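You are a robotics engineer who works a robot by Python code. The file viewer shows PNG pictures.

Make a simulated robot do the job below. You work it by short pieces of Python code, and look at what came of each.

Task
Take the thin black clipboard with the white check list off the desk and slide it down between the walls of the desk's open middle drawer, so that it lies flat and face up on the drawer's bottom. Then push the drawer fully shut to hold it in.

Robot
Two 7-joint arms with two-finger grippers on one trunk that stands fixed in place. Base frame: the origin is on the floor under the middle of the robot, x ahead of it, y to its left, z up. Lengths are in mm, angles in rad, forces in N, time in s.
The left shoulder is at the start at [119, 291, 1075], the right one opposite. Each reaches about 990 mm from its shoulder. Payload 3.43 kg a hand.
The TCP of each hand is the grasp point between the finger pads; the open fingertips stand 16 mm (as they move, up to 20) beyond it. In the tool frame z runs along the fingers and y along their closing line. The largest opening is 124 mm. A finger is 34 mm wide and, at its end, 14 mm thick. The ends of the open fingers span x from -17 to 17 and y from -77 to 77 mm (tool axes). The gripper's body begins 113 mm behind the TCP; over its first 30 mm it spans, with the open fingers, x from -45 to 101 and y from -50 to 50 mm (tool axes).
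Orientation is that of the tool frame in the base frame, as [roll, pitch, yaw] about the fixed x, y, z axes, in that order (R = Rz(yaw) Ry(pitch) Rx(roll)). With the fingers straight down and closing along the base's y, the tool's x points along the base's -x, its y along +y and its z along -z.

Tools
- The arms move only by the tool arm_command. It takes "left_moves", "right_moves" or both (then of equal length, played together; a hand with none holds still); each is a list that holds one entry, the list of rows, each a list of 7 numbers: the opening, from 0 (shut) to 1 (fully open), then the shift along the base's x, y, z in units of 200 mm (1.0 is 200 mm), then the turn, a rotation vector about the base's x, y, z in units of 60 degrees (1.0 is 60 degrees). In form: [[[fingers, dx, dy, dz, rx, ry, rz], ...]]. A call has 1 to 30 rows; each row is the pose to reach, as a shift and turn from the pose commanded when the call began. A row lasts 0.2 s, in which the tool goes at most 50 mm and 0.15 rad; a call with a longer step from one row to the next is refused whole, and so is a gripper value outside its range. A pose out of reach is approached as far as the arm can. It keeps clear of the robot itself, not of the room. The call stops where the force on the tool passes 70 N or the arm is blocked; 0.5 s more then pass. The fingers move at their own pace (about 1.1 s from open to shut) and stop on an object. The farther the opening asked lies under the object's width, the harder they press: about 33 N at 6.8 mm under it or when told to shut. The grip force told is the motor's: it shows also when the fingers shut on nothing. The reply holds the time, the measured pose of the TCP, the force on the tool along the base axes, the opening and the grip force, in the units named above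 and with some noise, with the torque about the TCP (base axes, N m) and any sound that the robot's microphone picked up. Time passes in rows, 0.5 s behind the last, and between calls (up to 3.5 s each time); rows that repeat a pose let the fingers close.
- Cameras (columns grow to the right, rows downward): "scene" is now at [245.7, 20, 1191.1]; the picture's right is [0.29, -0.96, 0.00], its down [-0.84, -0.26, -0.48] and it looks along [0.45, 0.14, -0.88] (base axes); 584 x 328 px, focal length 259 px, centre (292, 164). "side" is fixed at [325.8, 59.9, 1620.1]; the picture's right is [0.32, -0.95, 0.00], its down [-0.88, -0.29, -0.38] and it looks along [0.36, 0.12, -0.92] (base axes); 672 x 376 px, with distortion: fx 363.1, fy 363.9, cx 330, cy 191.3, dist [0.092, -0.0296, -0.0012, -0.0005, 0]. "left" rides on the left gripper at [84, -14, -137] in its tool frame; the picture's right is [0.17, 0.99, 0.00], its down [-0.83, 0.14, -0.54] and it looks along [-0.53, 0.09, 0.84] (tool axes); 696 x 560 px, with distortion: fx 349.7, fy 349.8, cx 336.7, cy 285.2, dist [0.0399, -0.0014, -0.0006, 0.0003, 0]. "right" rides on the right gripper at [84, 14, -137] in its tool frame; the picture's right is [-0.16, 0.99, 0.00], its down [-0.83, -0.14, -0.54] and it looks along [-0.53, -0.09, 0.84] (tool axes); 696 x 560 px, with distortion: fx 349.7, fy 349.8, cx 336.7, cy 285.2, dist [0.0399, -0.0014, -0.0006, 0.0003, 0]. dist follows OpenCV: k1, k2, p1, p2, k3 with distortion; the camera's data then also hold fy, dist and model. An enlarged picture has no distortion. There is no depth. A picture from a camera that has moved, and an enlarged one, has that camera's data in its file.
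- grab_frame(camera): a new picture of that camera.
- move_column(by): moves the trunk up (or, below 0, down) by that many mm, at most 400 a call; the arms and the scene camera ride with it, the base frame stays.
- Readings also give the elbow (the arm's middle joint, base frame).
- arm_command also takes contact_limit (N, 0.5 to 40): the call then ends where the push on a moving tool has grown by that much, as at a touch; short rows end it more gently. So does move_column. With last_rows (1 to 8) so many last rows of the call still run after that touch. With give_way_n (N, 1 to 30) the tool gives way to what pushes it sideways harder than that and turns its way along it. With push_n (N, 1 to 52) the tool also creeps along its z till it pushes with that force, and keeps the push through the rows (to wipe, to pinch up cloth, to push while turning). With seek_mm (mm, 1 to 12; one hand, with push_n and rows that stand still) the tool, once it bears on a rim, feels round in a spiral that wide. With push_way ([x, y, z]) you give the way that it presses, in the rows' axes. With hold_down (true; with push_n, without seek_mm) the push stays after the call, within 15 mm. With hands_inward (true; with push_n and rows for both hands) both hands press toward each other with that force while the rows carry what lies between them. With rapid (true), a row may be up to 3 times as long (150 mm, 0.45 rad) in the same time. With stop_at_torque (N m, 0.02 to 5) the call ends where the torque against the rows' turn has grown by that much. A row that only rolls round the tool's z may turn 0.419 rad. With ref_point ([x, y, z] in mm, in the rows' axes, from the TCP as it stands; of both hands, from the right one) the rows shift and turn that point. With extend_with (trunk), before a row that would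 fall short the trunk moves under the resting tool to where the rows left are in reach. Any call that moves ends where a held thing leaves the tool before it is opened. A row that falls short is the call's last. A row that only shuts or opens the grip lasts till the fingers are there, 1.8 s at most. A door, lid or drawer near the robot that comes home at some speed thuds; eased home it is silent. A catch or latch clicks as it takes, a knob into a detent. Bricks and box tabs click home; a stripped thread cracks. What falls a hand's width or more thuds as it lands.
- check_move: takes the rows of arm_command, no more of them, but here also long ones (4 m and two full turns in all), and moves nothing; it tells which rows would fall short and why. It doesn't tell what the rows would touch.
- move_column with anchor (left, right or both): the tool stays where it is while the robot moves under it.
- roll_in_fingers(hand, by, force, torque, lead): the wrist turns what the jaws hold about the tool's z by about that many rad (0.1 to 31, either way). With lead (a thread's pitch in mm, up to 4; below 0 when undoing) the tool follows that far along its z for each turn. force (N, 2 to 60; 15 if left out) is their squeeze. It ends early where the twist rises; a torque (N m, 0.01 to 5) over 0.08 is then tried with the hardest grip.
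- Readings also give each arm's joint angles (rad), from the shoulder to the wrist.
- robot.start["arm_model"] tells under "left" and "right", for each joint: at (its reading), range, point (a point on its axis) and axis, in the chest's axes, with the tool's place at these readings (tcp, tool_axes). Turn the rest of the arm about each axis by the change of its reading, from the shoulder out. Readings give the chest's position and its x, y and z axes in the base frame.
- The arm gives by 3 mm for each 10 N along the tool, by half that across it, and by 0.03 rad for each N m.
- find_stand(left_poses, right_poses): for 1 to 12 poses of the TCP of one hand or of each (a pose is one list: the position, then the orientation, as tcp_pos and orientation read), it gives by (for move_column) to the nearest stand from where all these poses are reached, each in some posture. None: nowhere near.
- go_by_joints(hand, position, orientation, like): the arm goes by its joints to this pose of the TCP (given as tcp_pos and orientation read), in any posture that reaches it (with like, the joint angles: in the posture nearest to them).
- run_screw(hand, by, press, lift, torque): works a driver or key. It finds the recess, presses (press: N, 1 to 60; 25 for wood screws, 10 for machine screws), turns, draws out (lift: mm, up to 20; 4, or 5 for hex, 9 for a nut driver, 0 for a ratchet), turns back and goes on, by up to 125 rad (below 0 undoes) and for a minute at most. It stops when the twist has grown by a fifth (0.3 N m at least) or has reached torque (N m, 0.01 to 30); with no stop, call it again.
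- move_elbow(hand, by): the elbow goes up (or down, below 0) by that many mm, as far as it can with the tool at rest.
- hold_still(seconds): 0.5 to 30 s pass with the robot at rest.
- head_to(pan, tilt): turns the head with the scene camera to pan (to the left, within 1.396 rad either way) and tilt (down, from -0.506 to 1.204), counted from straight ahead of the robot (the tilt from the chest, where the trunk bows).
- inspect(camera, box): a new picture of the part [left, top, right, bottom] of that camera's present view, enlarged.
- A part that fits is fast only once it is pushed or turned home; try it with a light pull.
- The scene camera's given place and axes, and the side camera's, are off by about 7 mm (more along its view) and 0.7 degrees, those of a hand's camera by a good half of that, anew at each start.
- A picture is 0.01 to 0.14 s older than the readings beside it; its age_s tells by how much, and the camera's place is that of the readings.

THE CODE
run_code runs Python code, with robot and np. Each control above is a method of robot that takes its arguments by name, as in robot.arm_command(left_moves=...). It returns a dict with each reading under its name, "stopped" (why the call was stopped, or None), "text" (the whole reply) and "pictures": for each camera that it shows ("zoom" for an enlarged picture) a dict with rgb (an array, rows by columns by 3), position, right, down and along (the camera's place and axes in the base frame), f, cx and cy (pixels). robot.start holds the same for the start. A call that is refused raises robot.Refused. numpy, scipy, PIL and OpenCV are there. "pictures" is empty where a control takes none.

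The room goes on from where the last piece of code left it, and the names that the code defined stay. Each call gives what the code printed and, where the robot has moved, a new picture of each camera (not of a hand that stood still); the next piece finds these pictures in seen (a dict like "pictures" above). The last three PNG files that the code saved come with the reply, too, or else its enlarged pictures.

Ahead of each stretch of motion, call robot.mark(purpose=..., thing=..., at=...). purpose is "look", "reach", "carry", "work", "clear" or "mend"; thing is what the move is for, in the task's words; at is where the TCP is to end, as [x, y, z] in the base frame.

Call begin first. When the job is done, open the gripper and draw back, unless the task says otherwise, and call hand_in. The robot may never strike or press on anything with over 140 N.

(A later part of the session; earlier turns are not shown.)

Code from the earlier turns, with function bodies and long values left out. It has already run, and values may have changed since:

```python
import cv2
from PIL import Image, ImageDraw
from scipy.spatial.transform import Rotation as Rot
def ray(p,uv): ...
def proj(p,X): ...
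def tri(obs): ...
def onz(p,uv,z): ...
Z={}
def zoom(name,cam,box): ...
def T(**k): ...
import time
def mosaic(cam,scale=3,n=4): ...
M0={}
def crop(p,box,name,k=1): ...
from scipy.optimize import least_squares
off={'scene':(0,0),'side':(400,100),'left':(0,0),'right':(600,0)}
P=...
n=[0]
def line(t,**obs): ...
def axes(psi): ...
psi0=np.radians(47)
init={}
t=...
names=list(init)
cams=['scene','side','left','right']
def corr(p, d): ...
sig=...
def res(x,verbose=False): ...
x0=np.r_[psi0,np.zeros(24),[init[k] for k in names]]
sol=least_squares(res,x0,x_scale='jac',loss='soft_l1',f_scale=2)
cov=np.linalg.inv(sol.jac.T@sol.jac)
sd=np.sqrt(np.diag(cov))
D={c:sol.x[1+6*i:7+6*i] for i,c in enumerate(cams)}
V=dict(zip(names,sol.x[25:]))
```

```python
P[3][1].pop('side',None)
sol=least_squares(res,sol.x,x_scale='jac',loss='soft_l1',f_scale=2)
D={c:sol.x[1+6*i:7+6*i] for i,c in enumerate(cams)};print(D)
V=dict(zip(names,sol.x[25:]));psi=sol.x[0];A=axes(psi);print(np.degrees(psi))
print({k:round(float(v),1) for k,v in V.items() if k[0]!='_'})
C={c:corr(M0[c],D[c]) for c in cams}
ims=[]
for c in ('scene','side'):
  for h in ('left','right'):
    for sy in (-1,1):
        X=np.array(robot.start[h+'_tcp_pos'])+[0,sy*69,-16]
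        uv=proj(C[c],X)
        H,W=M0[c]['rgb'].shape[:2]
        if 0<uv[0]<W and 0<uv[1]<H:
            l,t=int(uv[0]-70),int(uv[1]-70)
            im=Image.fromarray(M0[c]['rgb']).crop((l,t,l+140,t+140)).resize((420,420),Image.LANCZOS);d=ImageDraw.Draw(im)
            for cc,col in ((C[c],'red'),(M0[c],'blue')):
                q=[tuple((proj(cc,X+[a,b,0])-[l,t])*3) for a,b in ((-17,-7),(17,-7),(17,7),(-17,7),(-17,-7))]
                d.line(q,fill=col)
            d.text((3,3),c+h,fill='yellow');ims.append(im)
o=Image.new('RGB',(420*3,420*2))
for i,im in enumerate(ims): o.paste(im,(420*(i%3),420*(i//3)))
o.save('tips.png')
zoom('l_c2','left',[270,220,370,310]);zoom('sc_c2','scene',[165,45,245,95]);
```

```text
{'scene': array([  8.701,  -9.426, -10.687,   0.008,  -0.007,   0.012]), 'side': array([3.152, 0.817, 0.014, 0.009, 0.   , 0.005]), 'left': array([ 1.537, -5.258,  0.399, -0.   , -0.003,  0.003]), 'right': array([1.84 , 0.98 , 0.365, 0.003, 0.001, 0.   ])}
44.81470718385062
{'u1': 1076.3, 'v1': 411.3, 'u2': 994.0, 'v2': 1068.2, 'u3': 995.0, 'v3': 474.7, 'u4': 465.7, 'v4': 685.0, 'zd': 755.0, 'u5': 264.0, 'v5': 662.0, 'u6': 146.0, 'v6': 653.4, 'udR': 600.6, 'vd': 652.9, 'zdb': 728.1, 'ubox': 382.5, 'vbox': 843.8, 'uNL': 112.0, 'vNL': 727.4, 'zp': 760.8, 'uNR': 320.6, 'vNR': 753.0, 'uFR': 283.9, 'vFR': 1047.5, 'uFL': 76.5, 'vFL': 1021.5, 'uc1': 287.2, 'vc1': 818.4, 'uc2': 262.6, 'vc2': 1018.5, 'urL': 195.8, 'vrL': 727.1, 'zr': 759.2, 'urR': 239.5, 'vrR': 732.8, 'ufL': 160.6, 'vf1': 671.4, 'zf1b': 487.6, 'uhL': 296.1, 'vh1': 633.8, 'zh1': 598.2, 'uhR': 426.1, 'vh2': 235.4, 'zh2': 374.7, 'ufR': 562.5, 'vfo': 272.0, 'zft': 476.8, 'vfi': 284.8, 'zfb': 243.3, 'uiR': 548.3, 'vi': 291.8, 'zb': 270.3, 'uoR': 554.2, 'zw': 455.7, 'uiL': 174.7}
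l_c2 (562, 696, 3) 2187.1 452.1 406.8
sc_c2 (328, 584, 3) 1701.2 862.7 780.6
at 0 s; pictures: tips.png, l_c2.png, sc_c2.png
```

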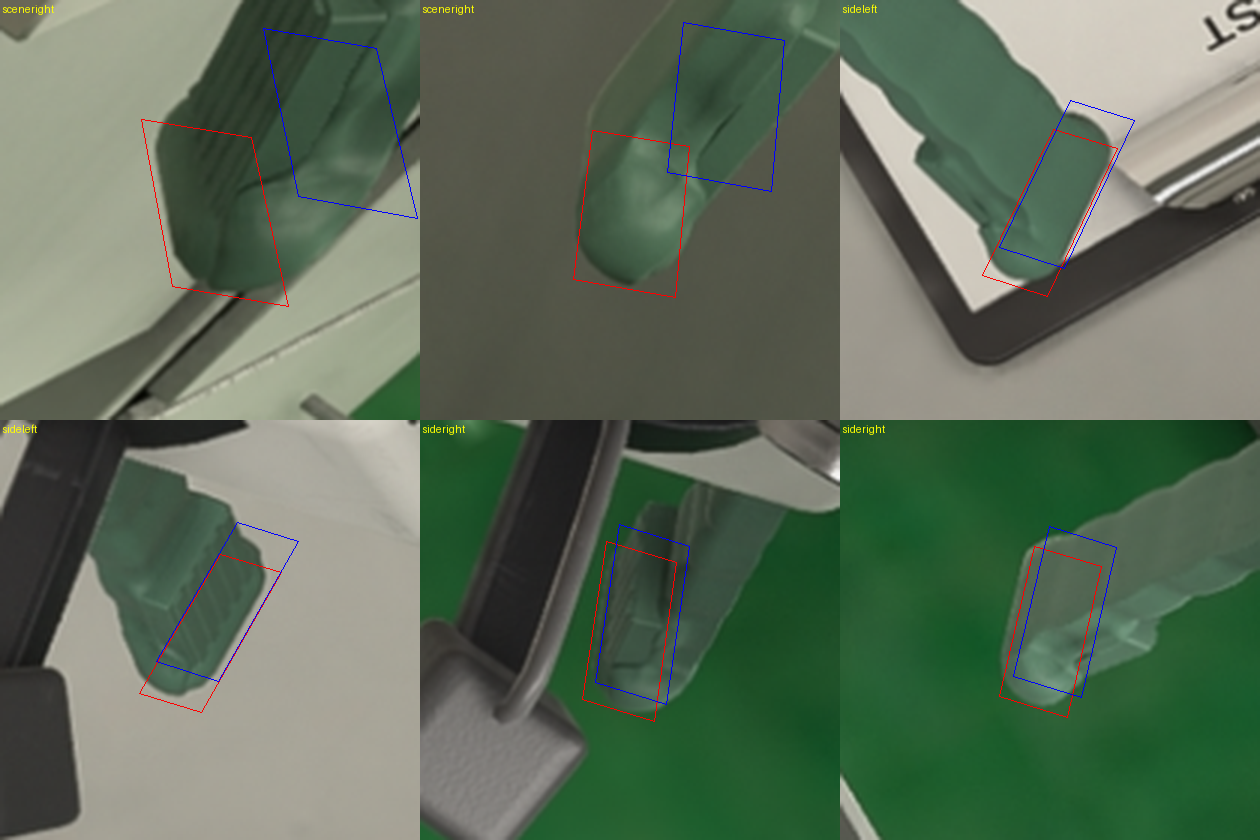

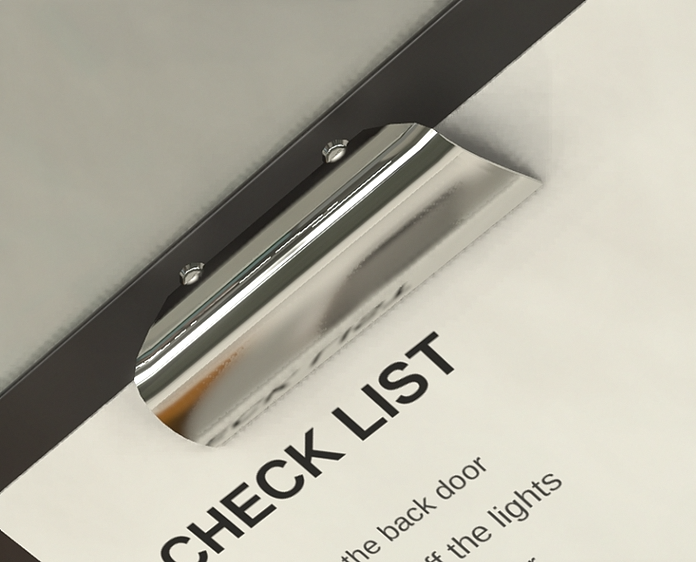

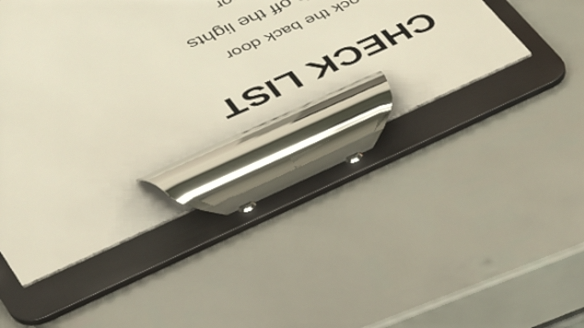

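```python
a=corr(Z['l_c2'],D['left']);b=corr(Z['sc_c2'],D['scene'])
pNL=np.array([V['uNL'],V['vNL'],V['zp']]);pNR=np.array([V['uNR'],V['vNR'],V['zp']])
ex=(pNR-pNL)/np.linalg.norm(pNR-pNL);ey=np.cross([0,0,1],ex);B=np.array([ex,ey,[0,0,1]]).T;o=(pNL+pNR)/2
print('board yaw',np.degrees(np.arctan2(ex[1],ex[0])),o)
for nm,ua,ub in [('jawL',(543,181),(139,181)),('jawR',(222,447),(383,71)),('levL',(385,125),(226,215)),('levR',(152,320),(374,148)),('ridL',(415,123),(192,209)),('ridR',(135,368),(391,118)),('rivL',(335,152),(247,208)),('rivR',(191,274),(354,158))]:
    X,e=tri([(a,ua),(b,ub)]);print(nm,B.T@(A.T@X-o),e)
for c,l in (('left',[(1085,596),(757,878),(1118,599),(1358,873),(757,903),(1142,1201),(1170,1201),(1378,1081)]),('scene',[(504,281),(735,174),(485,276),(365,85),(738,160),(590,5)])):
    for uv in l: print(c,uv,B.T@(A.T@onz(C[c],uv,V['zp']-1.5)-o))
```

```text
board yaw 7.00487428734912 [216.307 740.187 760.757]
jawL [-49.683  24.99   -0.49 ] [0.7, 0.7]
jawR [52.691 27.687 -2.935] [1.5, 1.5]
levL [-31.123  -5.819  -4.989] [1.7, 1.7]
levR [33.048 -9.561  0.423] [3.0, 3.0]
ridL [-40.278  -5.003   3.461] [0.5, 0.5]
ridR [43.52  -4.781  4.929] [2.1, 2.1]
rivL [-22.055 -10.109  -1.52 ] [0.2, 0.2]
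rivR [ 22.025 -10.363  -1.07 ] [0.1, 0.1]
left (1085, 596) [-105.579  -18.495   -1.5  ]
left (757, 878) [102.644 -18.996  -1.5  ]
left (1118, 599) [-114.827   -8.289   -1.5  ]
left (1358, 873) [-114.023  175.74    -1.5  ]
left (757, 903) [114.096  -9.359  -1.5  ]
left (1142, 1201) [112.561 292.168  -1.5  ]
left (1170, 1201) [100.038 303.657  -1.5  ]
left (1378, 1081) [-46.799 302.246  -1.5  ]
scene (504, 281) [-103.301  -19.301   -1.5  ]
scene (735, 174) [103.612 -19.674  -1.5  ]
scene (485, 276) [-113.307   -5.553   -1.5  ]
scene (365, 85) [-112.899  290.352   -1.5  ]
scene (738, 160) [114.686  -5.873  -1.5  ]
scene (590, 5) [112.916 283.844  -1.5  ]
at 0 s; pictures: none, as the robot has not moved
```

```python
crop(M0['left'],(100,600,1900,1680),'c_lf')
crop(M0['right'],(150,550,1950,1680),'c_rf')
crop(M0['side'],(1200,350,2016,900),'c_sr',2)
```

```text
at 0 s; pictures: c_lf.png, c_rf.png, c_sr.png
```

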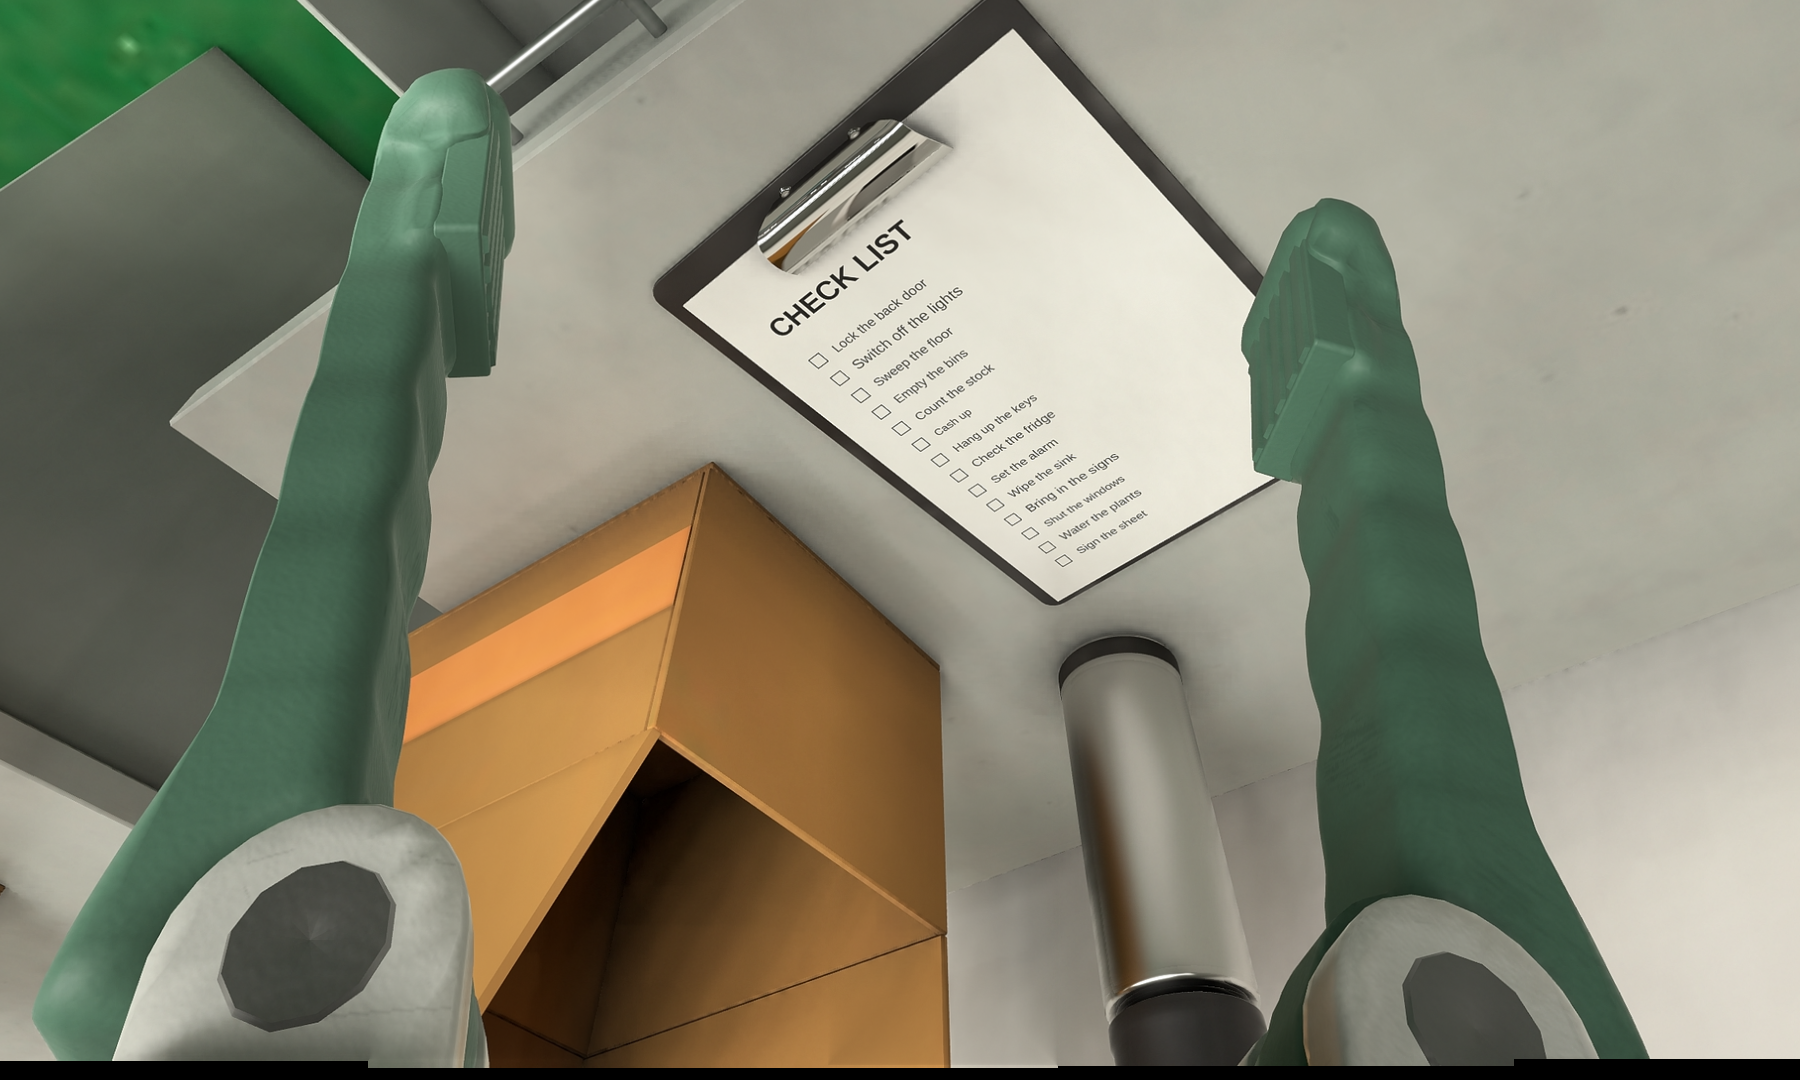

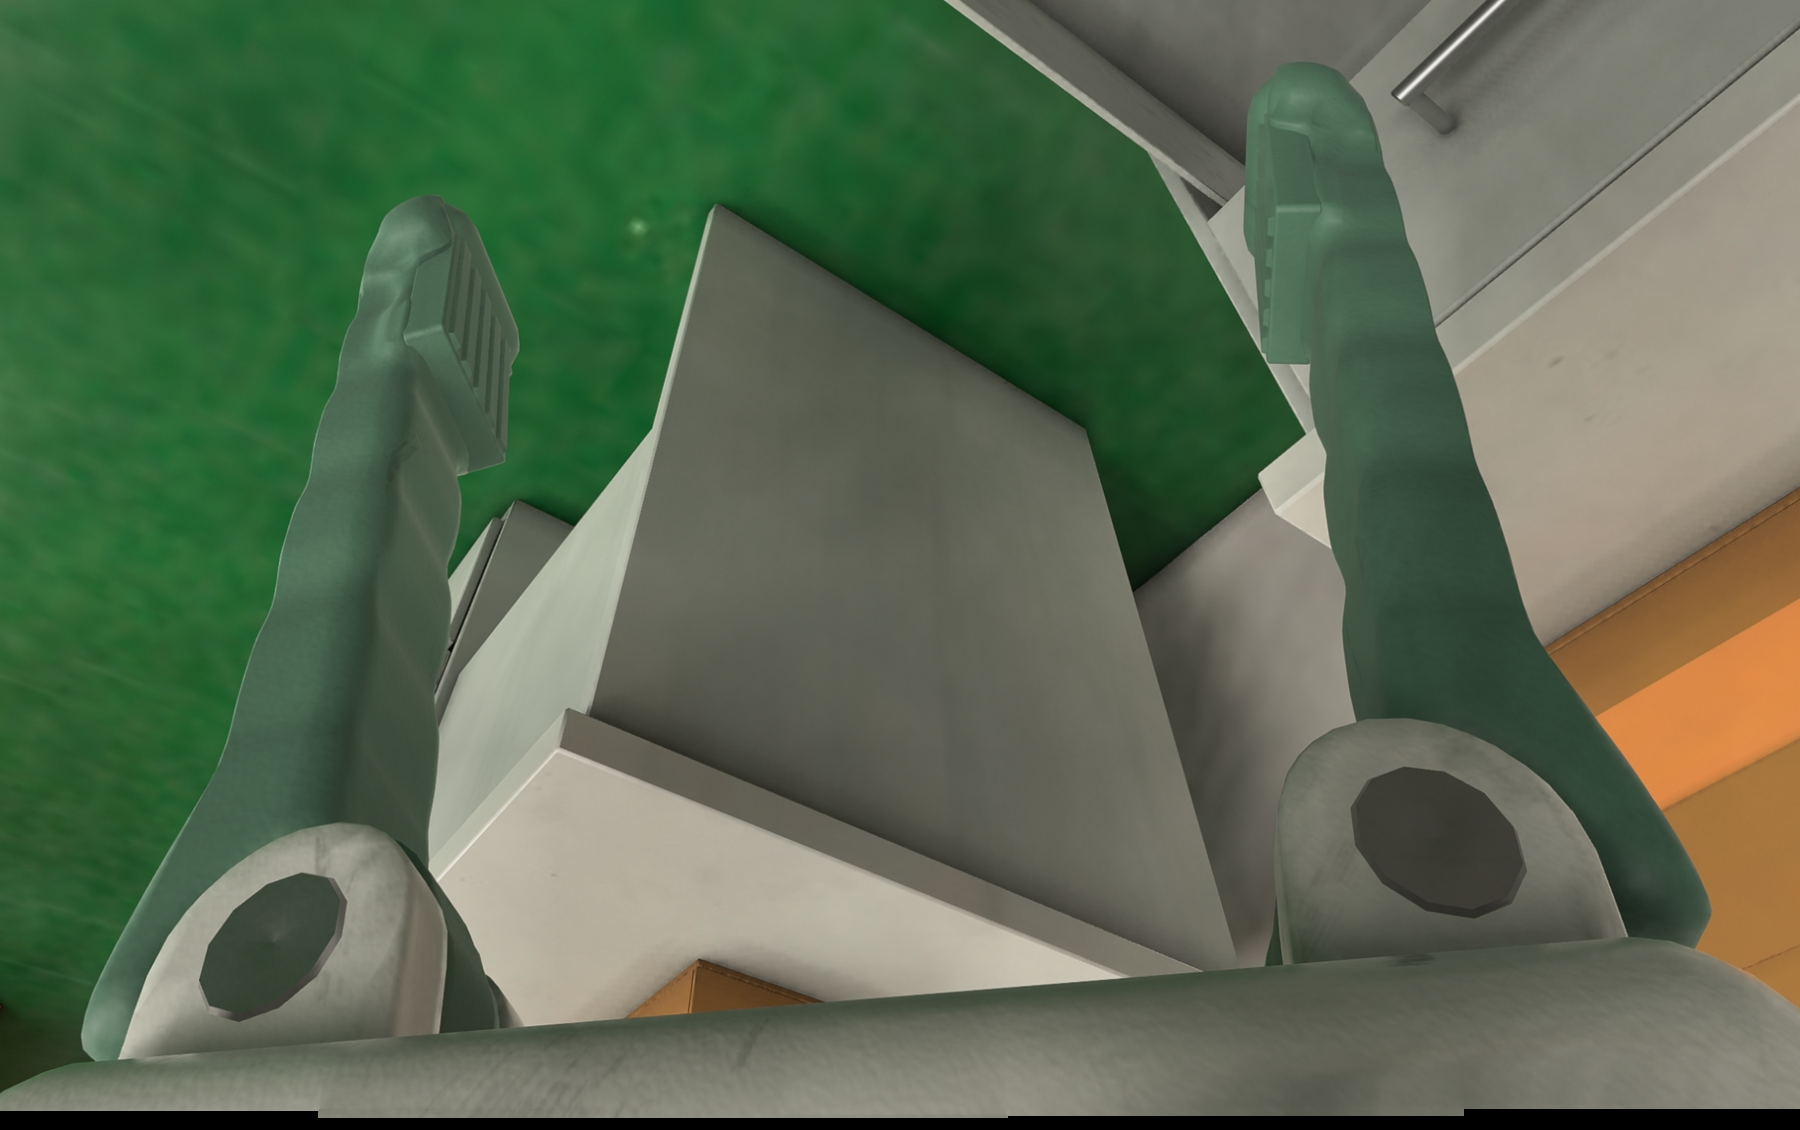

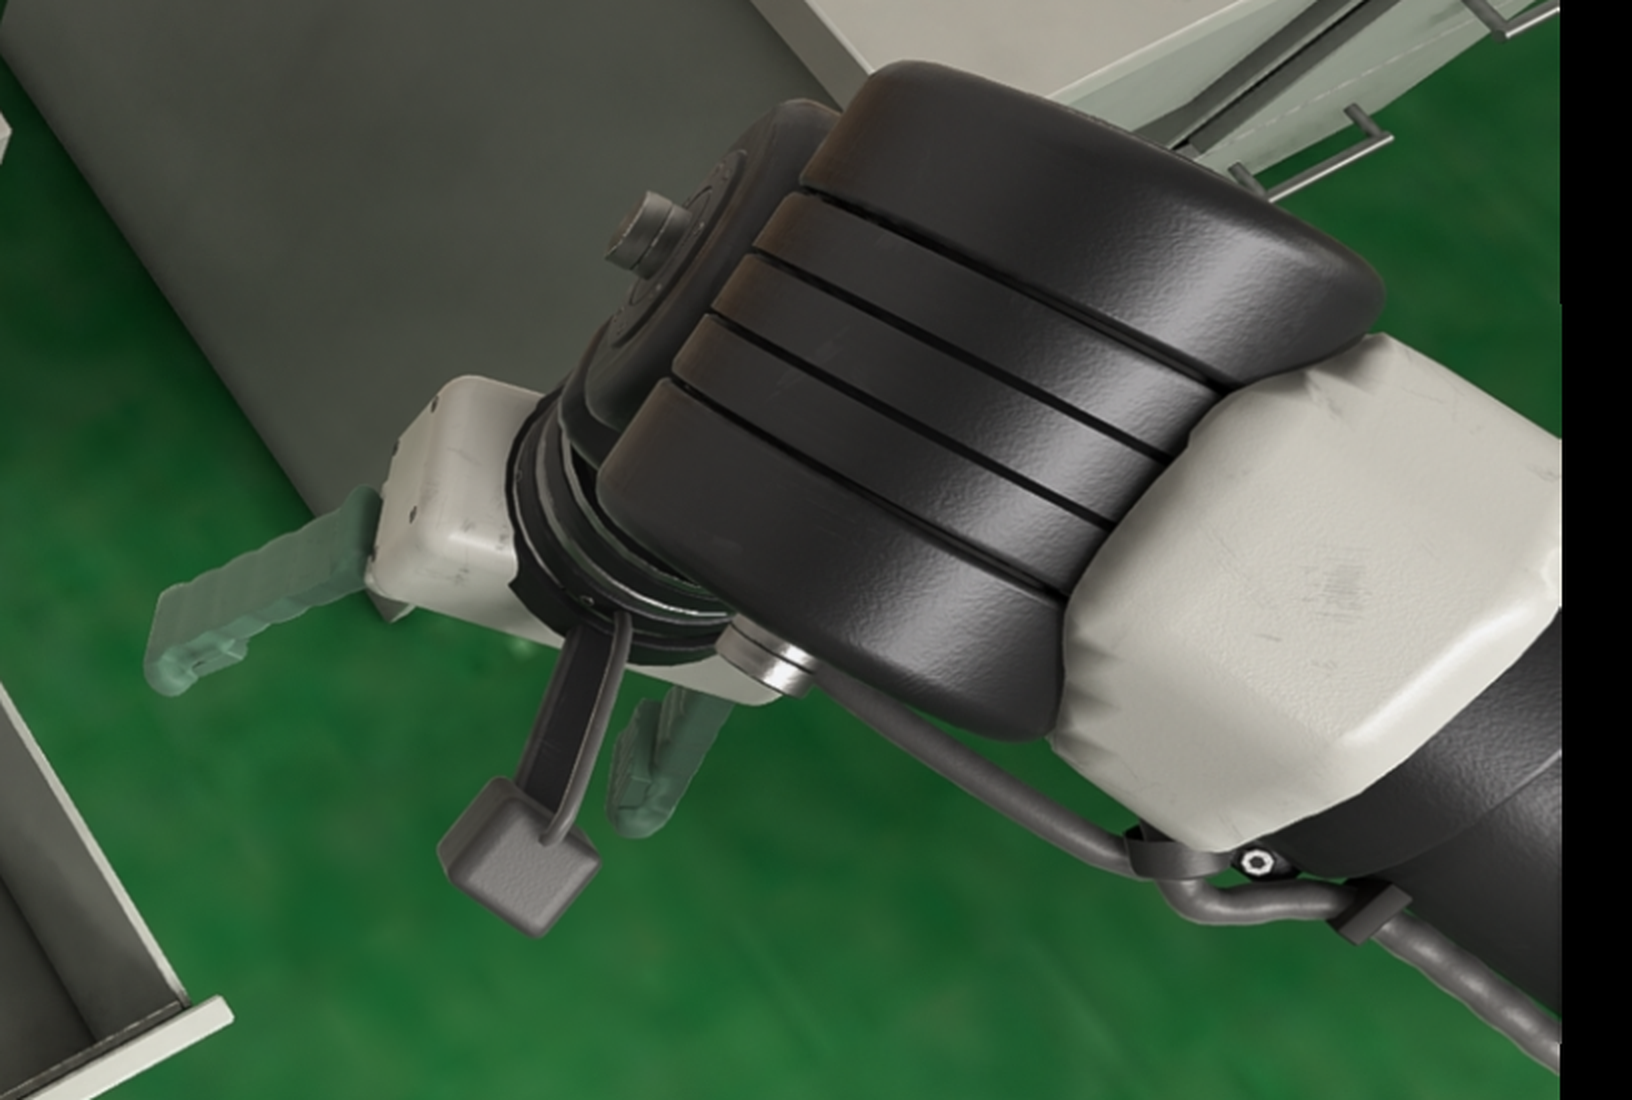

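```python
def Rof(o): return Rot.from_euler('xyz',o).as_matrix()
def toolcam(p,pos,R):
    q=dict(p);q.update(position=R.T@(p['position']-np.array(pos)),right=R.T@p['right'],down=R.T@p['down'],along=R.T@p['along']);return q
def mirror(p):
    q=dict(p);m=np.array([1,-1,1.])
    for k in ('position','right','down','along'): q[k]=p[k]*m
    return q
s=robot.start
for cc in (M0['right'],C['right']):
    tc=toolcam(cc,s['right_tcp_pos'],Rof(s['right_orientation']))
    for nm,a,b in [('base+',(1276,208),(440,329)),('base-',(1268,362),(505,461)),('pivot',(1438,840),(272,945)),('tip',(1275,72),(441,201)),('neck',(1272,126),(451,247)),('tip-',(1245,225),(518,335))]:
        print(nm,*tri([(tc,np.add(a,(150,550))),(mirror(tc),np.add(b,(150,550)))]))
AM=s['arm_model']
def fk(h,q,chest=None):
    m=AM[h];cp,ca=chest if chest is not None else (np.array(s['chest position']),np.array(s['chest axes']))
    R=np.array(ca).T;t=np.array(cp,float);pts=[];ax=[]
    for i in range(7):
        p=np.array(m['point'][i]);a=np.array(m['axis'][i]);a=a/np.linalg.norm(a)
        pts.append(R@p+t);ax.append(R@a)
        Ri=Rot.from_rotvec(a*(q[i]-m['at'][i])).as_matrix()
        t=t+R@(p-Ri@p);R=R@Ri
    return R@np.array(m['tcp'])+t,R@np.array(m['tool_axes']).T,np.array(pts),np.array(ax)
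for h in ('left','right'):
    p,R,pts,ax=fk(h,s[h+'_joint angles']);print(p,R,pts,ax,sep='\n')
```

```text
base+ [ 24.606  47.903 -36.464] [0.0, 0.0]
base- [  2.526  48.429 -34.851] [0.2, 0.2]
pivot [  25.092   33.54  -106.346] [0.1, 0.1]
tip [26.854 57.999 -4.897] [0.1, 0.1]
neck [ 23.258  55.098 -13.037] [0.3, 0.3]
tip- [ 3.981 54.603 -5.578] [0.4, 0.4]
base+ [ 14.309  55.346 -20.655] [0.1, 0.1]
base- [-11.21   55.96  -18.717] [0.2, 0.2]
pivot [  15.337   38.374 -101.772] [0.1, 0.1]
tip [16.702 67.31  16.507] [0.2, 0.2]
neck [12.594 63.863  6.884] [0.4, 0.4]
tip- [-9.836 63.362 15.76 ] [0.4, 0.4]
[ 534.291  377.904 1049.747]
[[-1.     0.001 -0.001]
 [ 0.001  1.    -0.001]
 [ 0.001 -0.001 -1.   ]]
[[ 119.416  216.606 1076.164]
 [ 119.386  291.506 1076.164]
 [ 153.709  357.839 1164.112]
 [ 261.964  497.02  1370.302]
 [ 488.685  339.743 1348.354]
 [ 534.413  378.119 1294.741]
 [ 534.379  378.071 1239.658]]
[[ 0.    -1.     0.   ]
 [ 0.931  0.    -0.364]
 [-0.298 -0.575 -0.762]
 [ 0.391  0.654 -0.647]
 [-0.512 -0.43  -0.744]
 [-0.643  0.766 -0.   ]
 [ 0.001  0.001  1.   ]]
[ 579.617 -120.906  997.548]
[[-1.    -0.001  0.001]
 [-0.001  1.     0.001]
 [-0.001  0.001 -1.   ]]
[[ 119.588 -215.494 1076.164]
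 [ 119.618 -290.494 1076.164]
 [ 205.742 -320.564 1146.963]
 [ 418.335 -360.93  1310.409]
 [ 532.024 -108.549 1306.21 ]
 [ 579.235 -121.159 1242.527]
 [ 579.347 -121.157 1187.521]]
[[ 0.    -1.     0.   ]
 [ 0.635  0.    -0.772]
 [ 0.746 -0.261  0.613]
 [-0.556  0.264  0.788]
 [ 0.765 -0.207  0.609]
 [ 0.26   0.966  0.002]
 [ 0.001  0.001 -1.   ]]
at 0 s; pictures: none, as the robot has not moved
```

```python
from scipy.spatial.transform import Slerp
U,Vv,Zz=A[:,0],A[:,1],A[:,2]
def W(u,v,z): return A@np.array([u,v,z],float)
def Rside(theta,yaw=0,sgn=1):
    th=np.radians(theta)
    z=np.array([0,np.cos(th),-np.sin(th)]);y=sgn*np.array([0,np.sin(th),np.cos(th)]);x=np.cross(y,z)
    return A@Rot.from_euler('z',yaw,degrees=True).as_matrix()@np.array([x,y,z]).T
def ik(h,p,R,q0,chest=None,w=0.02):
    lo,hi=np.array(AM[h]['range']).T
    def f(q):
        a,b,_,_=fk(h,q,chest)
        return np.r_[(a-p)/100,Rot.from_matrix(b@R.T).as_rotvec()*2,w*(q-q0)]
    r=least_squares(f,np.clip(q0,lo+1e-3,hi-1e-3),bounds=(lo,hi))
    return r.x,np.linalg.norm(r.fun[:3])*100,np.linalg.norm(r.fun[3:6])/2
keys=[(W(220,530,758),0),(W(220,618,758),0),(W(230,600,790),0),(W(330,400,850),12),(W(361,350,890),25),(W(361,366,829),38),(W(361,380,714),40),(W(361,405,594),40),(W(361,465,500),38),(W(361,550,442),36),(W(361,520,380),44),(W(361,495,305),62),(W(361,400,560),55),(W(361,200,520),45),(W(361,250,430),40),(W(361,655,430),30)]
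for sgn in (1,-1):
    q=np.array(s['right_joint angles']);p0=np.array(s['right_tcp_pos']);R0=Rof(s['right_orientation'])
    print('sgn',sgn)
    for p,th in keys:
        R=Rside(th,0,sgn);sl=Slerp([0,1],Rot.from_matrix([R0,R]))
        for t in np.linspace(0,1,9)[1:]:
            q,ep,er=ik('right',p0+(p-p0)*t,sl(t).as_matrix(),q)
        p0,R0=p,R
        pts=fk('right',q)[2]
        print(A.T@p,th,q,round(ep,1),round(er,3),'elb',(A.T@pts[3]).round(),'j5',(A.T@pts[4]).round())
```

```text
sgn 1
[220. 530. 758.] 0 [ 0.788 -0.027 -1.076  1.761  0.303 -0.275  1.569] 0.0 0.0 elb [302. -54. 696.] j5 [220. 208. 736.]
[220. 618. 758.] 0 [ 0.931 -0.197 -1.03   1.47   0.26  -0.216  1.63 ] 0.0 0.0 elb [293.  28. 720.] j5 [221. 295. 741.]
[230. 600. 790.] 0 [ 0.923 -0.156 -1.022  1.612  0.254 -0.319  1.616] 0.0 0.0 elb [303.  16. 715.] j5 [231. 279. 765.]
[330. 400. 850.] 12 [ 0.867  0.328 -0.883  2.389  0.026 -0.909  1.911] 0.0 0.0 elb [ 424. -128.  714.] j5 [351. 100. 853.]
[361. 350. 890.] 25 [ 2.547  0.449 -2.463  2.513  0.624 -1.022  3.002] 20.4 0.064 elb [ 641.   22. 1155.] j5 [443.  99. 977.]
[361. 366. 829.] 38 [ 2.503  0.287 -2.566  2.49   0.725 -1.162  3.002] 14.2 0.171 elb [ 616.   77. 1142.] j5 [422. 105. 946.]
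[361. 380. 714.] 40 [ 0.894  0.136 -0.484  2.212 -1.256 -1.162  2.761] 0.0 0.0 elb [393. -70. 707.] j5 [429. 150. 871.]
[361. 405. 594.] 40 [ 0.777  0.255 -0.743  1.93  -0.309 -0.908  1.988] 0.0 0.0 elb [ 386. -132.  702.] j5 [387. 142. 739.]
[361. 465. 500.] 38 [ 0.851  0.139 -0.825  1.511 -0.132 -0.605  1.836] 0.0 0.0 elb [372. -80. 701.] j5 [373. 193. 657.]
[361. 550. 442.] 36 [ 1.025 -0.079 -0.847  0.974 -0.083 -0.314  1.79 ] 0.0 0.0 elb [356.  23. 724.] j5 [366. 276. 611.]
[361. 520. 380.] 44 [ 1.043 -0.108 -0.855  0.814 -0.101 -0.325  1.79 ] 0.0 0.0 elb [352.  35. 728.] j5 [367. 272. 585.]
[361. 495. 305.] 62 [ 1.226 -0.385 -0.347  0.174 -0.019 -0.338  1.267] 6.8 0.01 elb [327. 136. 790.] j5 [351. 315. 580.]
[361. 400. 560.] 55 [ 0.585 -0.2   -0.398  1.845 -0.118 -1.269  1.234] 0.0 0.0 elb [222. -63. 700.] j5 [336. 187. 739.]
[361. 200. 520.] 45 [ 0.124 -0.132  0.127  2.103 -0.9   -0.797  1.488] 0.0 0.0 elb [ 133. -212.  736.] j5 [356. -53. 692.]
[361. 250. 430.] 40 [ 0.236 -0.176  0.102  1.707 -0.699 -0.554  1.178] 0.0 0.0 elb [ 149. -171.  720.] j5 [345. -15. 601.]
[361. 655. 430.] 30 [ 1.343 -0.401 -0.954  0.184 -0.004  0.105  1.947] 27.4 0.033 elb [325. 163. 816.] j5 [352. 363. 626.]
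sgn -1
[220. 530. 758.] 0 [ 2.032 -0.401 -2.225  1.713 -1.466 -1.884  1.985] 29.3 0.118 elb [401. 238. 981.] j5 [169. 288. 837.]
[220. 618. 758.] 0 [ 2.021 -0.401 -2.046  1.624 -1.466 -1.763  1.824] 86.9 0.273 elb [398. 239. 982.] j5 [157. 327. 878.]
[230. 600. 790.] 0 [ 2.094 -0.401 -2.07   1.669 -1.466 -1.756  1.879] 63.1 0.229 elb [ 402.  243. 1006.] j5 [164. 324. 890.]
[330. 400. 850.] 12 [ 2.496 -0.121 -2.265  2.377 -1.379 -1.68   2.068] 0.0 0.0 elb [ 503.  195. 1147.] j5 [292. 184. 968.]
[361. 350. 890.] 25 [ 2.841 -0.401 -2.533  2.513 -1.466 -1.593  2.71 ] 25.0 0.086 elb [ 386.  213. 1246.] j5 [297. 152. 991.]
[361. 366. 829.] 38 [ 2.755 -0.401 -2.387  2.513 -1.466 -1.307  2.56 ] 16.0 0.176 elb [ 391.  223. 1221.] j5 [263. 149. 987.]
[361. 380. 714.] 40 [ 2.462  0.185 -2.461  2.244  0.005 -0.972  0.56 ] 0.0 0.0 elb [ 593.  113. 1130.] j5 [417. 180. 928.]
[361. 405. 594.] 40 [ 2.171  0.117 -2.566  1.93   0.302 -0.905  0.283] 0.0 0.0 elb [ 578.  131. 1017.] j5 [422. 191. 797.]
[361. 465. 500.] 38 [ 1.943  0.007 -2.566  1.502  0.336 -0.735  0.28 ] 0.0 0.0 elb [532. 145. 932.] j5 [413. 234. 699.]
[361. 550. 442.] 36 [ 1.738 -0.154 -2.533  0.961  0.265 -0.478  0.362] 0.0 0.0 elb [457. 158. 867.] j5 [395. 302. 638.]
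[361. 520. 380.] 44 [ 1.643 -0.182 -2.537  0.812  0.141 -0.364  0.398] 0.0 0.0 elb [434. 149. 839.] j5 [387. 298. 610.]
[361. 495. 305.] 62 [ 1.399 -0.385 -2.566  0.177 -0.19   0.082  0.411] 7.8 0.014 elb [324. 142. 794.] j5 [353. 331. 594.]
[361. 400. 560.] 55 [ 1.845 -0.401 -1.355  0.035 -1.294 -0.073 -0.535] 83.4 0.653 elb [386. 231. 946.] j5 [492. 462. 837.]
[361. 200. 520.] 45 [ 0.957  0.183 -0.046  0.035 -1.466  0.515 -2.613] 119.7 0.72 elb [433. -74. 720.] j5 [505. -73. 453.]
[361. 250. 430.] 40 [ 0.867  0.058  0.655  0.035 -1.312 -0.055 -2.874] 65.3 0.513 elb [387. -82. 704.] j5 [411. -61. 429.]
[361. 655. 430.] 30 [ 1.342 -0.401 -0.944  0.185 -0.006  0.105 -1.205] 27.4 0.033 elb [325. 163. 815.] j5 [352. 363. 626.]
at 0 s; pictures: none, as the robot has not moved
```

```python
def eul(R): return Rot.from_matrix(R).as_euler('xyz').tolist()
def pose(p,R): return list(map(float,p))+eul(R)
CMD={h:(np.array(s[h+'_tcp_pos'],float),Rof(s[h+'_orientation'])) for h in ('left','right')}
def rows(h,path):
    p0,R0=CMD[h]
    return [[float(np.clip(g/124.,0,1))]+((np.array(p)-p0)/200).tolist()+(Rot.from_matrix(R@R0.T).as_rotvec()/np.radians(60)).tolist() for g,p,R in path]
print(robot.find_stand(right_poses=[pose(W(361,495,305),Rside(62)),pose(W(361,660,430),Rside(30)),pose(W(361,220,375),Rside(40))]))
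print(robot.find_stand(right_poses=[pose(W(220,618,758),Rside(0)),pose(W(361,320,790),Rside(3))]))
path=[(60,W(220,530,758),Rside(0)),(60,W(220,618,758),Rside(0)),(0,W(230,600,785),Rside(0)),(0,W(350,320,790),Rside(3)),(0,W(361,330,720),Rside(25)),(0,W(361,390,600),Rside(38)),(0,W(361,550,442),Rside(36)),(50,W(361,495,305),Rside(62))]
print(robot.check_move(right_moves=[rows('right',path)])['text'])
def Rdown(yaw,tilt=0):
    # closing line along desk u turned by yaw; camera toward the robot
    y=np.array([-1,0,0.]);t=np.radians(tilt);z=np.array([0,np.sin(t),-np.cos(t)]);x=np.cross(y,z)
    return A@Rot.from_euler('z',yaw,degrees=True).as_matrix()@np.array([x,y,z]).T
pb=o+B@np.array([0,110,0]);print(pb)
pl=[(64,W(pb[0],pb[1],795),Rdown(7)),(64,W(pb[0],pb[1],778),Rdown(7)),(64,W(225,712,778),Rdown(0)),(64,W(50,650,950),Rdown(-20))]
print(robot.check_move(left_moves=[rows('left',pl)])['text'])
q=np.array(s['left_joint angles']);p0,R0=CMD['left']
for g,p,R in pl:
    sl=Slerp([0,1],Rot.from_matrix([R0,R]))
    for t in np.linspace(0,1,9)[1:]: q,ep,er=ik('left',p0+(p-p0)*t,sl(t).as_matrix(),q)
    p0,R0=p,R;pts=fk('left',q)[2]
    print(A.T@p,q,round(ep,1),round(er,3),'elb',(A.T@pts[3]).round(),'j5',(A.T@pts[4]).round())
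zoom('sc_back','scene',[270,100,335,150]);
# heights of box and bottle
for nm,ob in [('boxtop',dict(side=(487,127),left=(757,1333))),('bottlebase',dict(side=(299,75),left=(1220,1275)))]:
    X,e=tri([(C[c],np.add(uv,off[c])) for c,uv in ob.items()]);print(nm,A.T@X,e)
```

```text
{'stopped': None, 'text': 'by: -200.0', 'by': -200.0, 'pictures': {}}
{'stopped': None, 'text': 'by: 0.0', 'by': 0.0, 'pictures': {}}
right hand would fall short: row 1, 2, 3, 4, 5, 6, 7, 8 (row 1: joint 5, 7 at its end (1 is at the shoulder); short by 390.0 mm and 1.606 rad; the last pose is in reach with the trunk moved by -100.0 mm; with extend_with the robot looks for a place from which the rows are in reach)
[202.892 849.366 760.757]
left hand would fall short: row 1, 2, 3, 4 (row 1: joint 2, 5 at its end (1 is at the shoulder); short by 21.0 mm and 0.052 rad; another posture of the arm reaches the last pose; with extend_with the robot looks for a place from which the rows are in reach)
[202.892 849.366 795.   ] [-0.7    2.566  1.233  0.87  -1.466  0.267  2.76 ] 3.0 0.026 elb [ -17.  658. 1129.] j5 [ 204.  824. 1117.]
[202.892 849.366 778.   ] [-0.744  2.566  1.28   0.85  -1.466  0.227  2.746] 2.7 0.023 elb [ -15.  659. 1115.] j5 [ 204.  827. 1101.]
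[225. 712. 778.] [-0.71   2.501  1.319  1.362 -1.466  0.224  3.002] 9.4 0.084 elb [ -40.  664. 1126.] j5 [ 229.  722. 1101.]
[ 50. 650. 950.] [ 0.132  2.192  0.834  2.059 -1.466  0.539  2.929] 0.0 0.0 elb [-232.  604. 1272.] j5 [  44.  609. 1264.]
sc_back (328, 584, 3) 1701.2 223.1 419.8
boxtop [385.297 850.244 914.231] [1.2, 1.2]
bottlebase [ 282.881 1115.932  771.23 ] [1.8, 1.8]
at 0 s; pictures: scene, side, sc_back.png
```

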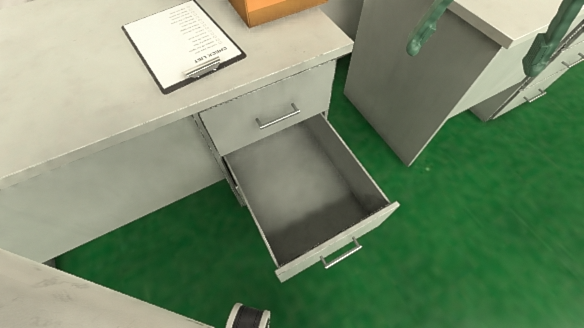

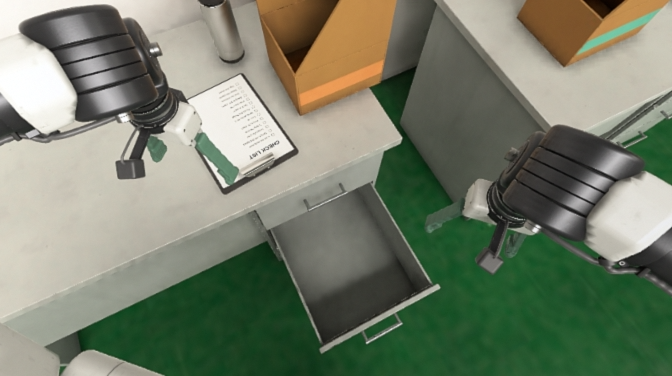

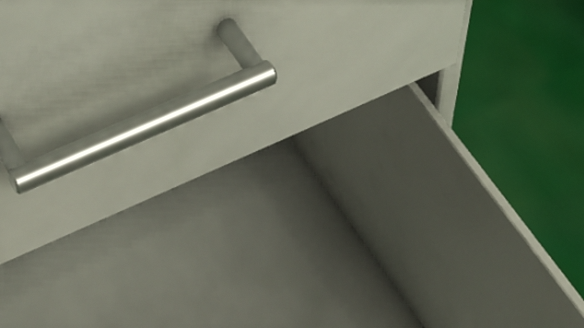

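```python
for tilt in (15,25,35):
    pl=[(64,W(pb[0],pb[1],800),Rdown(7,tilt)),(64,W(pb[0],pb[1],778),Rdown(7,tilt)),(64,W(225,712,778),Rdown(0,tilt)),(64,W(200,712,830),Rdown(0,tilt)),(64,W(-50,700,930),Rdown(-5,tilt))]
    print(tilt,robot.check_move(left_moves=[rows('left',pl)])['text'])
    q=np.array(s['left_joint angles']);p0,R0=CMD['left']
    for g,p,R in pl:
        sl=Slerp([0,1],Rot.from_matrix([R0,R]))
        for t in np.linspace(0,1,9)[1:]: q,ep,er=ik('left',p0+(p-p0)*t,sl(t).as_matrix(),q)
        p0,R0=p,R;pts=fk('left',q)[2]
        print(A.T@p,q,round(ep,1),round(er,3),'elb',(A.T@pts[3]).round(),'j5',(A.T@pts[4]).round())
q0=np.array(s['right_joint angles'])
for seed in ([0.788,-0.027,-1.076,1.761,0.303,-0.275,1.569],[1.2,0.2,-1.5,1.761,0.303,-0.275,2.0],[1.6,0.2,-1.9,1.761,0.303,-0.5,2.4]):
    q1,ep,er=ik('right',W(230,510,760),Rside(0),np.array(seed));print(q1,ep,er)
    for t in np.linspace(0,1,9):
        p,R,pts,_=fk('right',q0+(q1-q0)*t);print((A.T@p).round(),(A.T@R[:,2]).round(2),'elb',(A.T@pts[3]).round(),'j5',(A.T@pts[4]).round())
print(A.T@onz(corr(Z['sc_back'],D['scene']),(289,138),270))
```

```text
15 left hand would fall short: row 3, 4, 5 (row 3: joint 5, 7 at its end (1 is at the shoulder); short by 129.0 mm and 0.122 rad; the last pose is in reach with the trunk moved by -100.0 mm; with extend_with the robot looks for a place from which the rows are in reach)
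[202.892 849.366 800.   ] [-0.692  2.495  1.301  1.184 -1.452 -0.058  3.002] 0.0 0.0 elb [ -43.  664. 1131.] j5 [ 212.  770. 1115.]
[202.892 849.366 778.   ] [-0.736  2.491  1.315  1.182 -1.427 -0.086  3.002] 0.0 0.0 elb [ -43.  666. 1117.] j5 [ 211.  772. 1094.]
[225. 712. 778.] [-0.757  2.445  1.414  1.514 -1.466 -0.022  3.002] 23.9 0.214 elb [ -60.  669. 1112.] j5 [ 215.  697. 1097.]
[200. 712. 830.] [-0.561  2.412  1.268  1.581 -1.466  0.128  3.002] 25.0 0.232 elb [ -81.  664. 1166.] j5 [ 194.  691. 1151.]
[-50. 700. 930.] [ 0.604  1.984  0.357  2.222 -1.466  0.253  3.002] 5.4 0.048 elb [-339.  566. 1238.] j5 [ -66.  610. 1240.]
25 left hand would fall short: row 1, 2, 3, 4, 5 (row 1: joint 5, 7 at its end (1 is at the shoulder); short by 94.0 mm and 0.297 rad; the last pose is in reach with the trunk moved by 50.0 mm; with extend_with the robot looks for a place from which the rows are in reach)
[202.892 849.366 800.   ] [-0.746  2.463  1.392  1.275 -1.466 -0.255  3.002] 10.1 0.075 elb [ -53.  668. 1115.] j5 [ 209.  755. 1105.]
[202.892 849.366 778.   ] [-0.821  2.455  1.461  1.274 -1.466 -0.324  3.002] 9.1 0.065 elb [ -55.  670. 1094.] j5 [ 208.  758. 1082.]
[225. 712. 778.] [-0.855  2.366  1.548  1.667 -1.466 -0.254  3.002] 32.4 0.292 elb [ -88.  675. 1085.] j5 [ 189.  678. 1085.]
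[200. 712. 830.] [-0.621  2.334  1.372  1.719 -1.466 -0.073  3.002] 33.7 0.315 elb [-107.  670. 1146.] j5 [ 170.  673. 1143.]
[-50. 700. 930.] [ 0.777  1.918  0.243  2.34  -1.466  0.103  3.002] 12.6 0.113 elb [-365.  556. 1217.] j5 [ -90.  583. 1229.]
35 left hand would fall short: row 1, 2, 3, 4, 5 (row 1: joint 5, 7 at its end (1 is at the shoulder); short by 139.0 mm and 0.454 rad; the last pose is in reach with the trunk moved by 100.0 mm; with extend_with the robot looks for a place from which the rows are in reach)
[202.892 849.366 800.   ] [-0.835  2.406  1.51   1.401 -1.466 -0.489  3.002] 19.7 0.144 elb [ -73.  673. 1090.] j5 [ 196.  739. 1086.]
[202.892 849.366 778.   ] [-0.924  2.402  1.59   1.401 -1.466 -0.57   3.002] 18.4 0.129 elb [ -74.  673. 1065.] j5 [ 194.  740. 1062.]
[225. 712. 778.] [-1.091  2.271  1.795  1.87  -1.466 -0.601  3.002] 38.6 0.352 elb [-128.  673. 1028.] j5 [ 147.  653. 1053.]
[200. 712. 830.] [-0.789  2.215  1.573  1.912 -1.466 -0.363  3.002] 40.7 0.385 elb [-147.  675. 1101.] j5 [ 128.  652. 1119.]
[-50. 700. 930.] [ 0.82   2.566 -0.437  2.513 -0.493 -0.168  3.002] 14.9 0.156 elb [-289.  436. 1392.] j5 [-119.  545. 1204.]
[ 0.768  0.026 -1.071  1.828  0.298 -0.288  1.574] 0.0014983612642329466 6.9944574676908524e-06
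[494. 326. 998.] [ 0.  0. -1.] elb [ 551.   42. 1310.] j5 [ 452.  301. 1306.]
[412. 382. 899.] [-0.23  0.07 -0.97] elb [ 579.   88. 1225.] j5 [ 454.  334. 1209.]
[305. 419. 834.] [-0.5   0.14 -0.86] elb [ 591.  117. 1129.] j5 [ 443.  350. 1115.]
[198. 444. 814.] [-0.73  0.24 -0.64] elb [ 584.  126. 1028.] j5 [ 421.  350. 1026.]
[119. 468. 830.] [-0.86  0.37 -0.34] elb [558. 116. 930.] j5 [391. 336. 947.]
[ 88. 495. 860.] [-0.83  0.55 -0.05] elb [515.  88. 841.] j5 [356. 311. 878.]
[108. 522. 872.] [-0.64  0.76  0.15] elb [457.  45. 770.] j5 [316. 278. 821.]
[164. 534. 842.] [-0.33  0.93  0.17] elb [388. -10. 719.] j5 [274. 236. 773.]
[230. 510. 760.] [-0.  1.  0.] elb [311. -73. 693.] j5 [230. 188. 737.]
[ 1.061  0.128 -1.433  1.809  0.633 -0.366  1.79 ] 0.005876749175982887 8.257865344392822e-05
[494. 326. 998.] [ 0.  0. -1.] elb [ 551.   42. 1310.] j5 [ 452.  301. 1306.]
[430. 389. 904.] [-0.2   0.1  -0.97] elb [ 579.   80. 1236.] j5 [ 462.  330. 1214.]
[339. 434. 838.] [-0.44  0.21 -0.87] elb [ 594.  105. 1153.] j5 [ 459.  345. 1121.]
[245. 467. 807.] [-0.66  0.33 -0.68] elb [ 596.  116. 1066.] j5 [ 443.  345. 1031.]
[171. 493. 810.] [-0.78  0.47 -0.42] elb [583. 113. 978.] j5 [417. 332. 948.]
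[134. 515. 828.] [-0.76  0.63 -0.14] elb [556.  95. 896.] j5 [381. 308. 875.]
[140. 532. 838.] [-0.59  0.8   0.06] elb [516.  64. 822.] j5 [337. 275. 814.]
[179. 535. 818.] [-0.31  0.94  0.11] elb [465.  22. 762.] j5 [288. 235. 766.]
[230. 510. 760.] [-0.  1.  0.] elb [406. -28. 719.] j5 [236. 190. 732.]
[ 1.356  0.124 -1.796  1.78   0.934 -0.49   1.984] 0.012383676496661668 0.0001600179247904121
[494. 326. 998.] [ 0.  0. -1.] elb [ 551.   42. 1310.] j5 [ 452.  301. 1306.]
[444. 396. 909.] [-0.16  0.13 -0.98] elb [ 575.   76. 1248.] j5 [ 465.  329. 1218.]
[368. 450. 841.] [-0.37  0.27 -0.89] elb [ 590.  101. 1178.] j5 [ 466.  343. 1128.]
[283. 490. 805.] [-0.57  0.41 -0.72] elb [ 595.  116. 1104.] j5 [ 454.  345. 1039.]
[212. 517. 798.] [-0.68  0.55 -0.48] elb [ 589.  119. 1028.] j5 [430. 334. 955.]
[171. 535. 809.] [-0.68  0.7  -0.22] elb [573. 113. 954.] j5 [395. 311. 879.]
[166. 544. 817.] [-0.54  0.84 -0.02] elb [547.  96. 884.] j5 [352. 279. 814.]
[191. 539. 805.] [-0.29  0.95  0.07] elb [511.  69. 822.] j5 [301. 239. 762.]
[230. 510. 760.] [-0.  1. -0.] elb [467.  35. 770.] j5 [245. 194. 725.]
[548.23  818.481 270.   ]
at 0 s; pictures: scene, side
```

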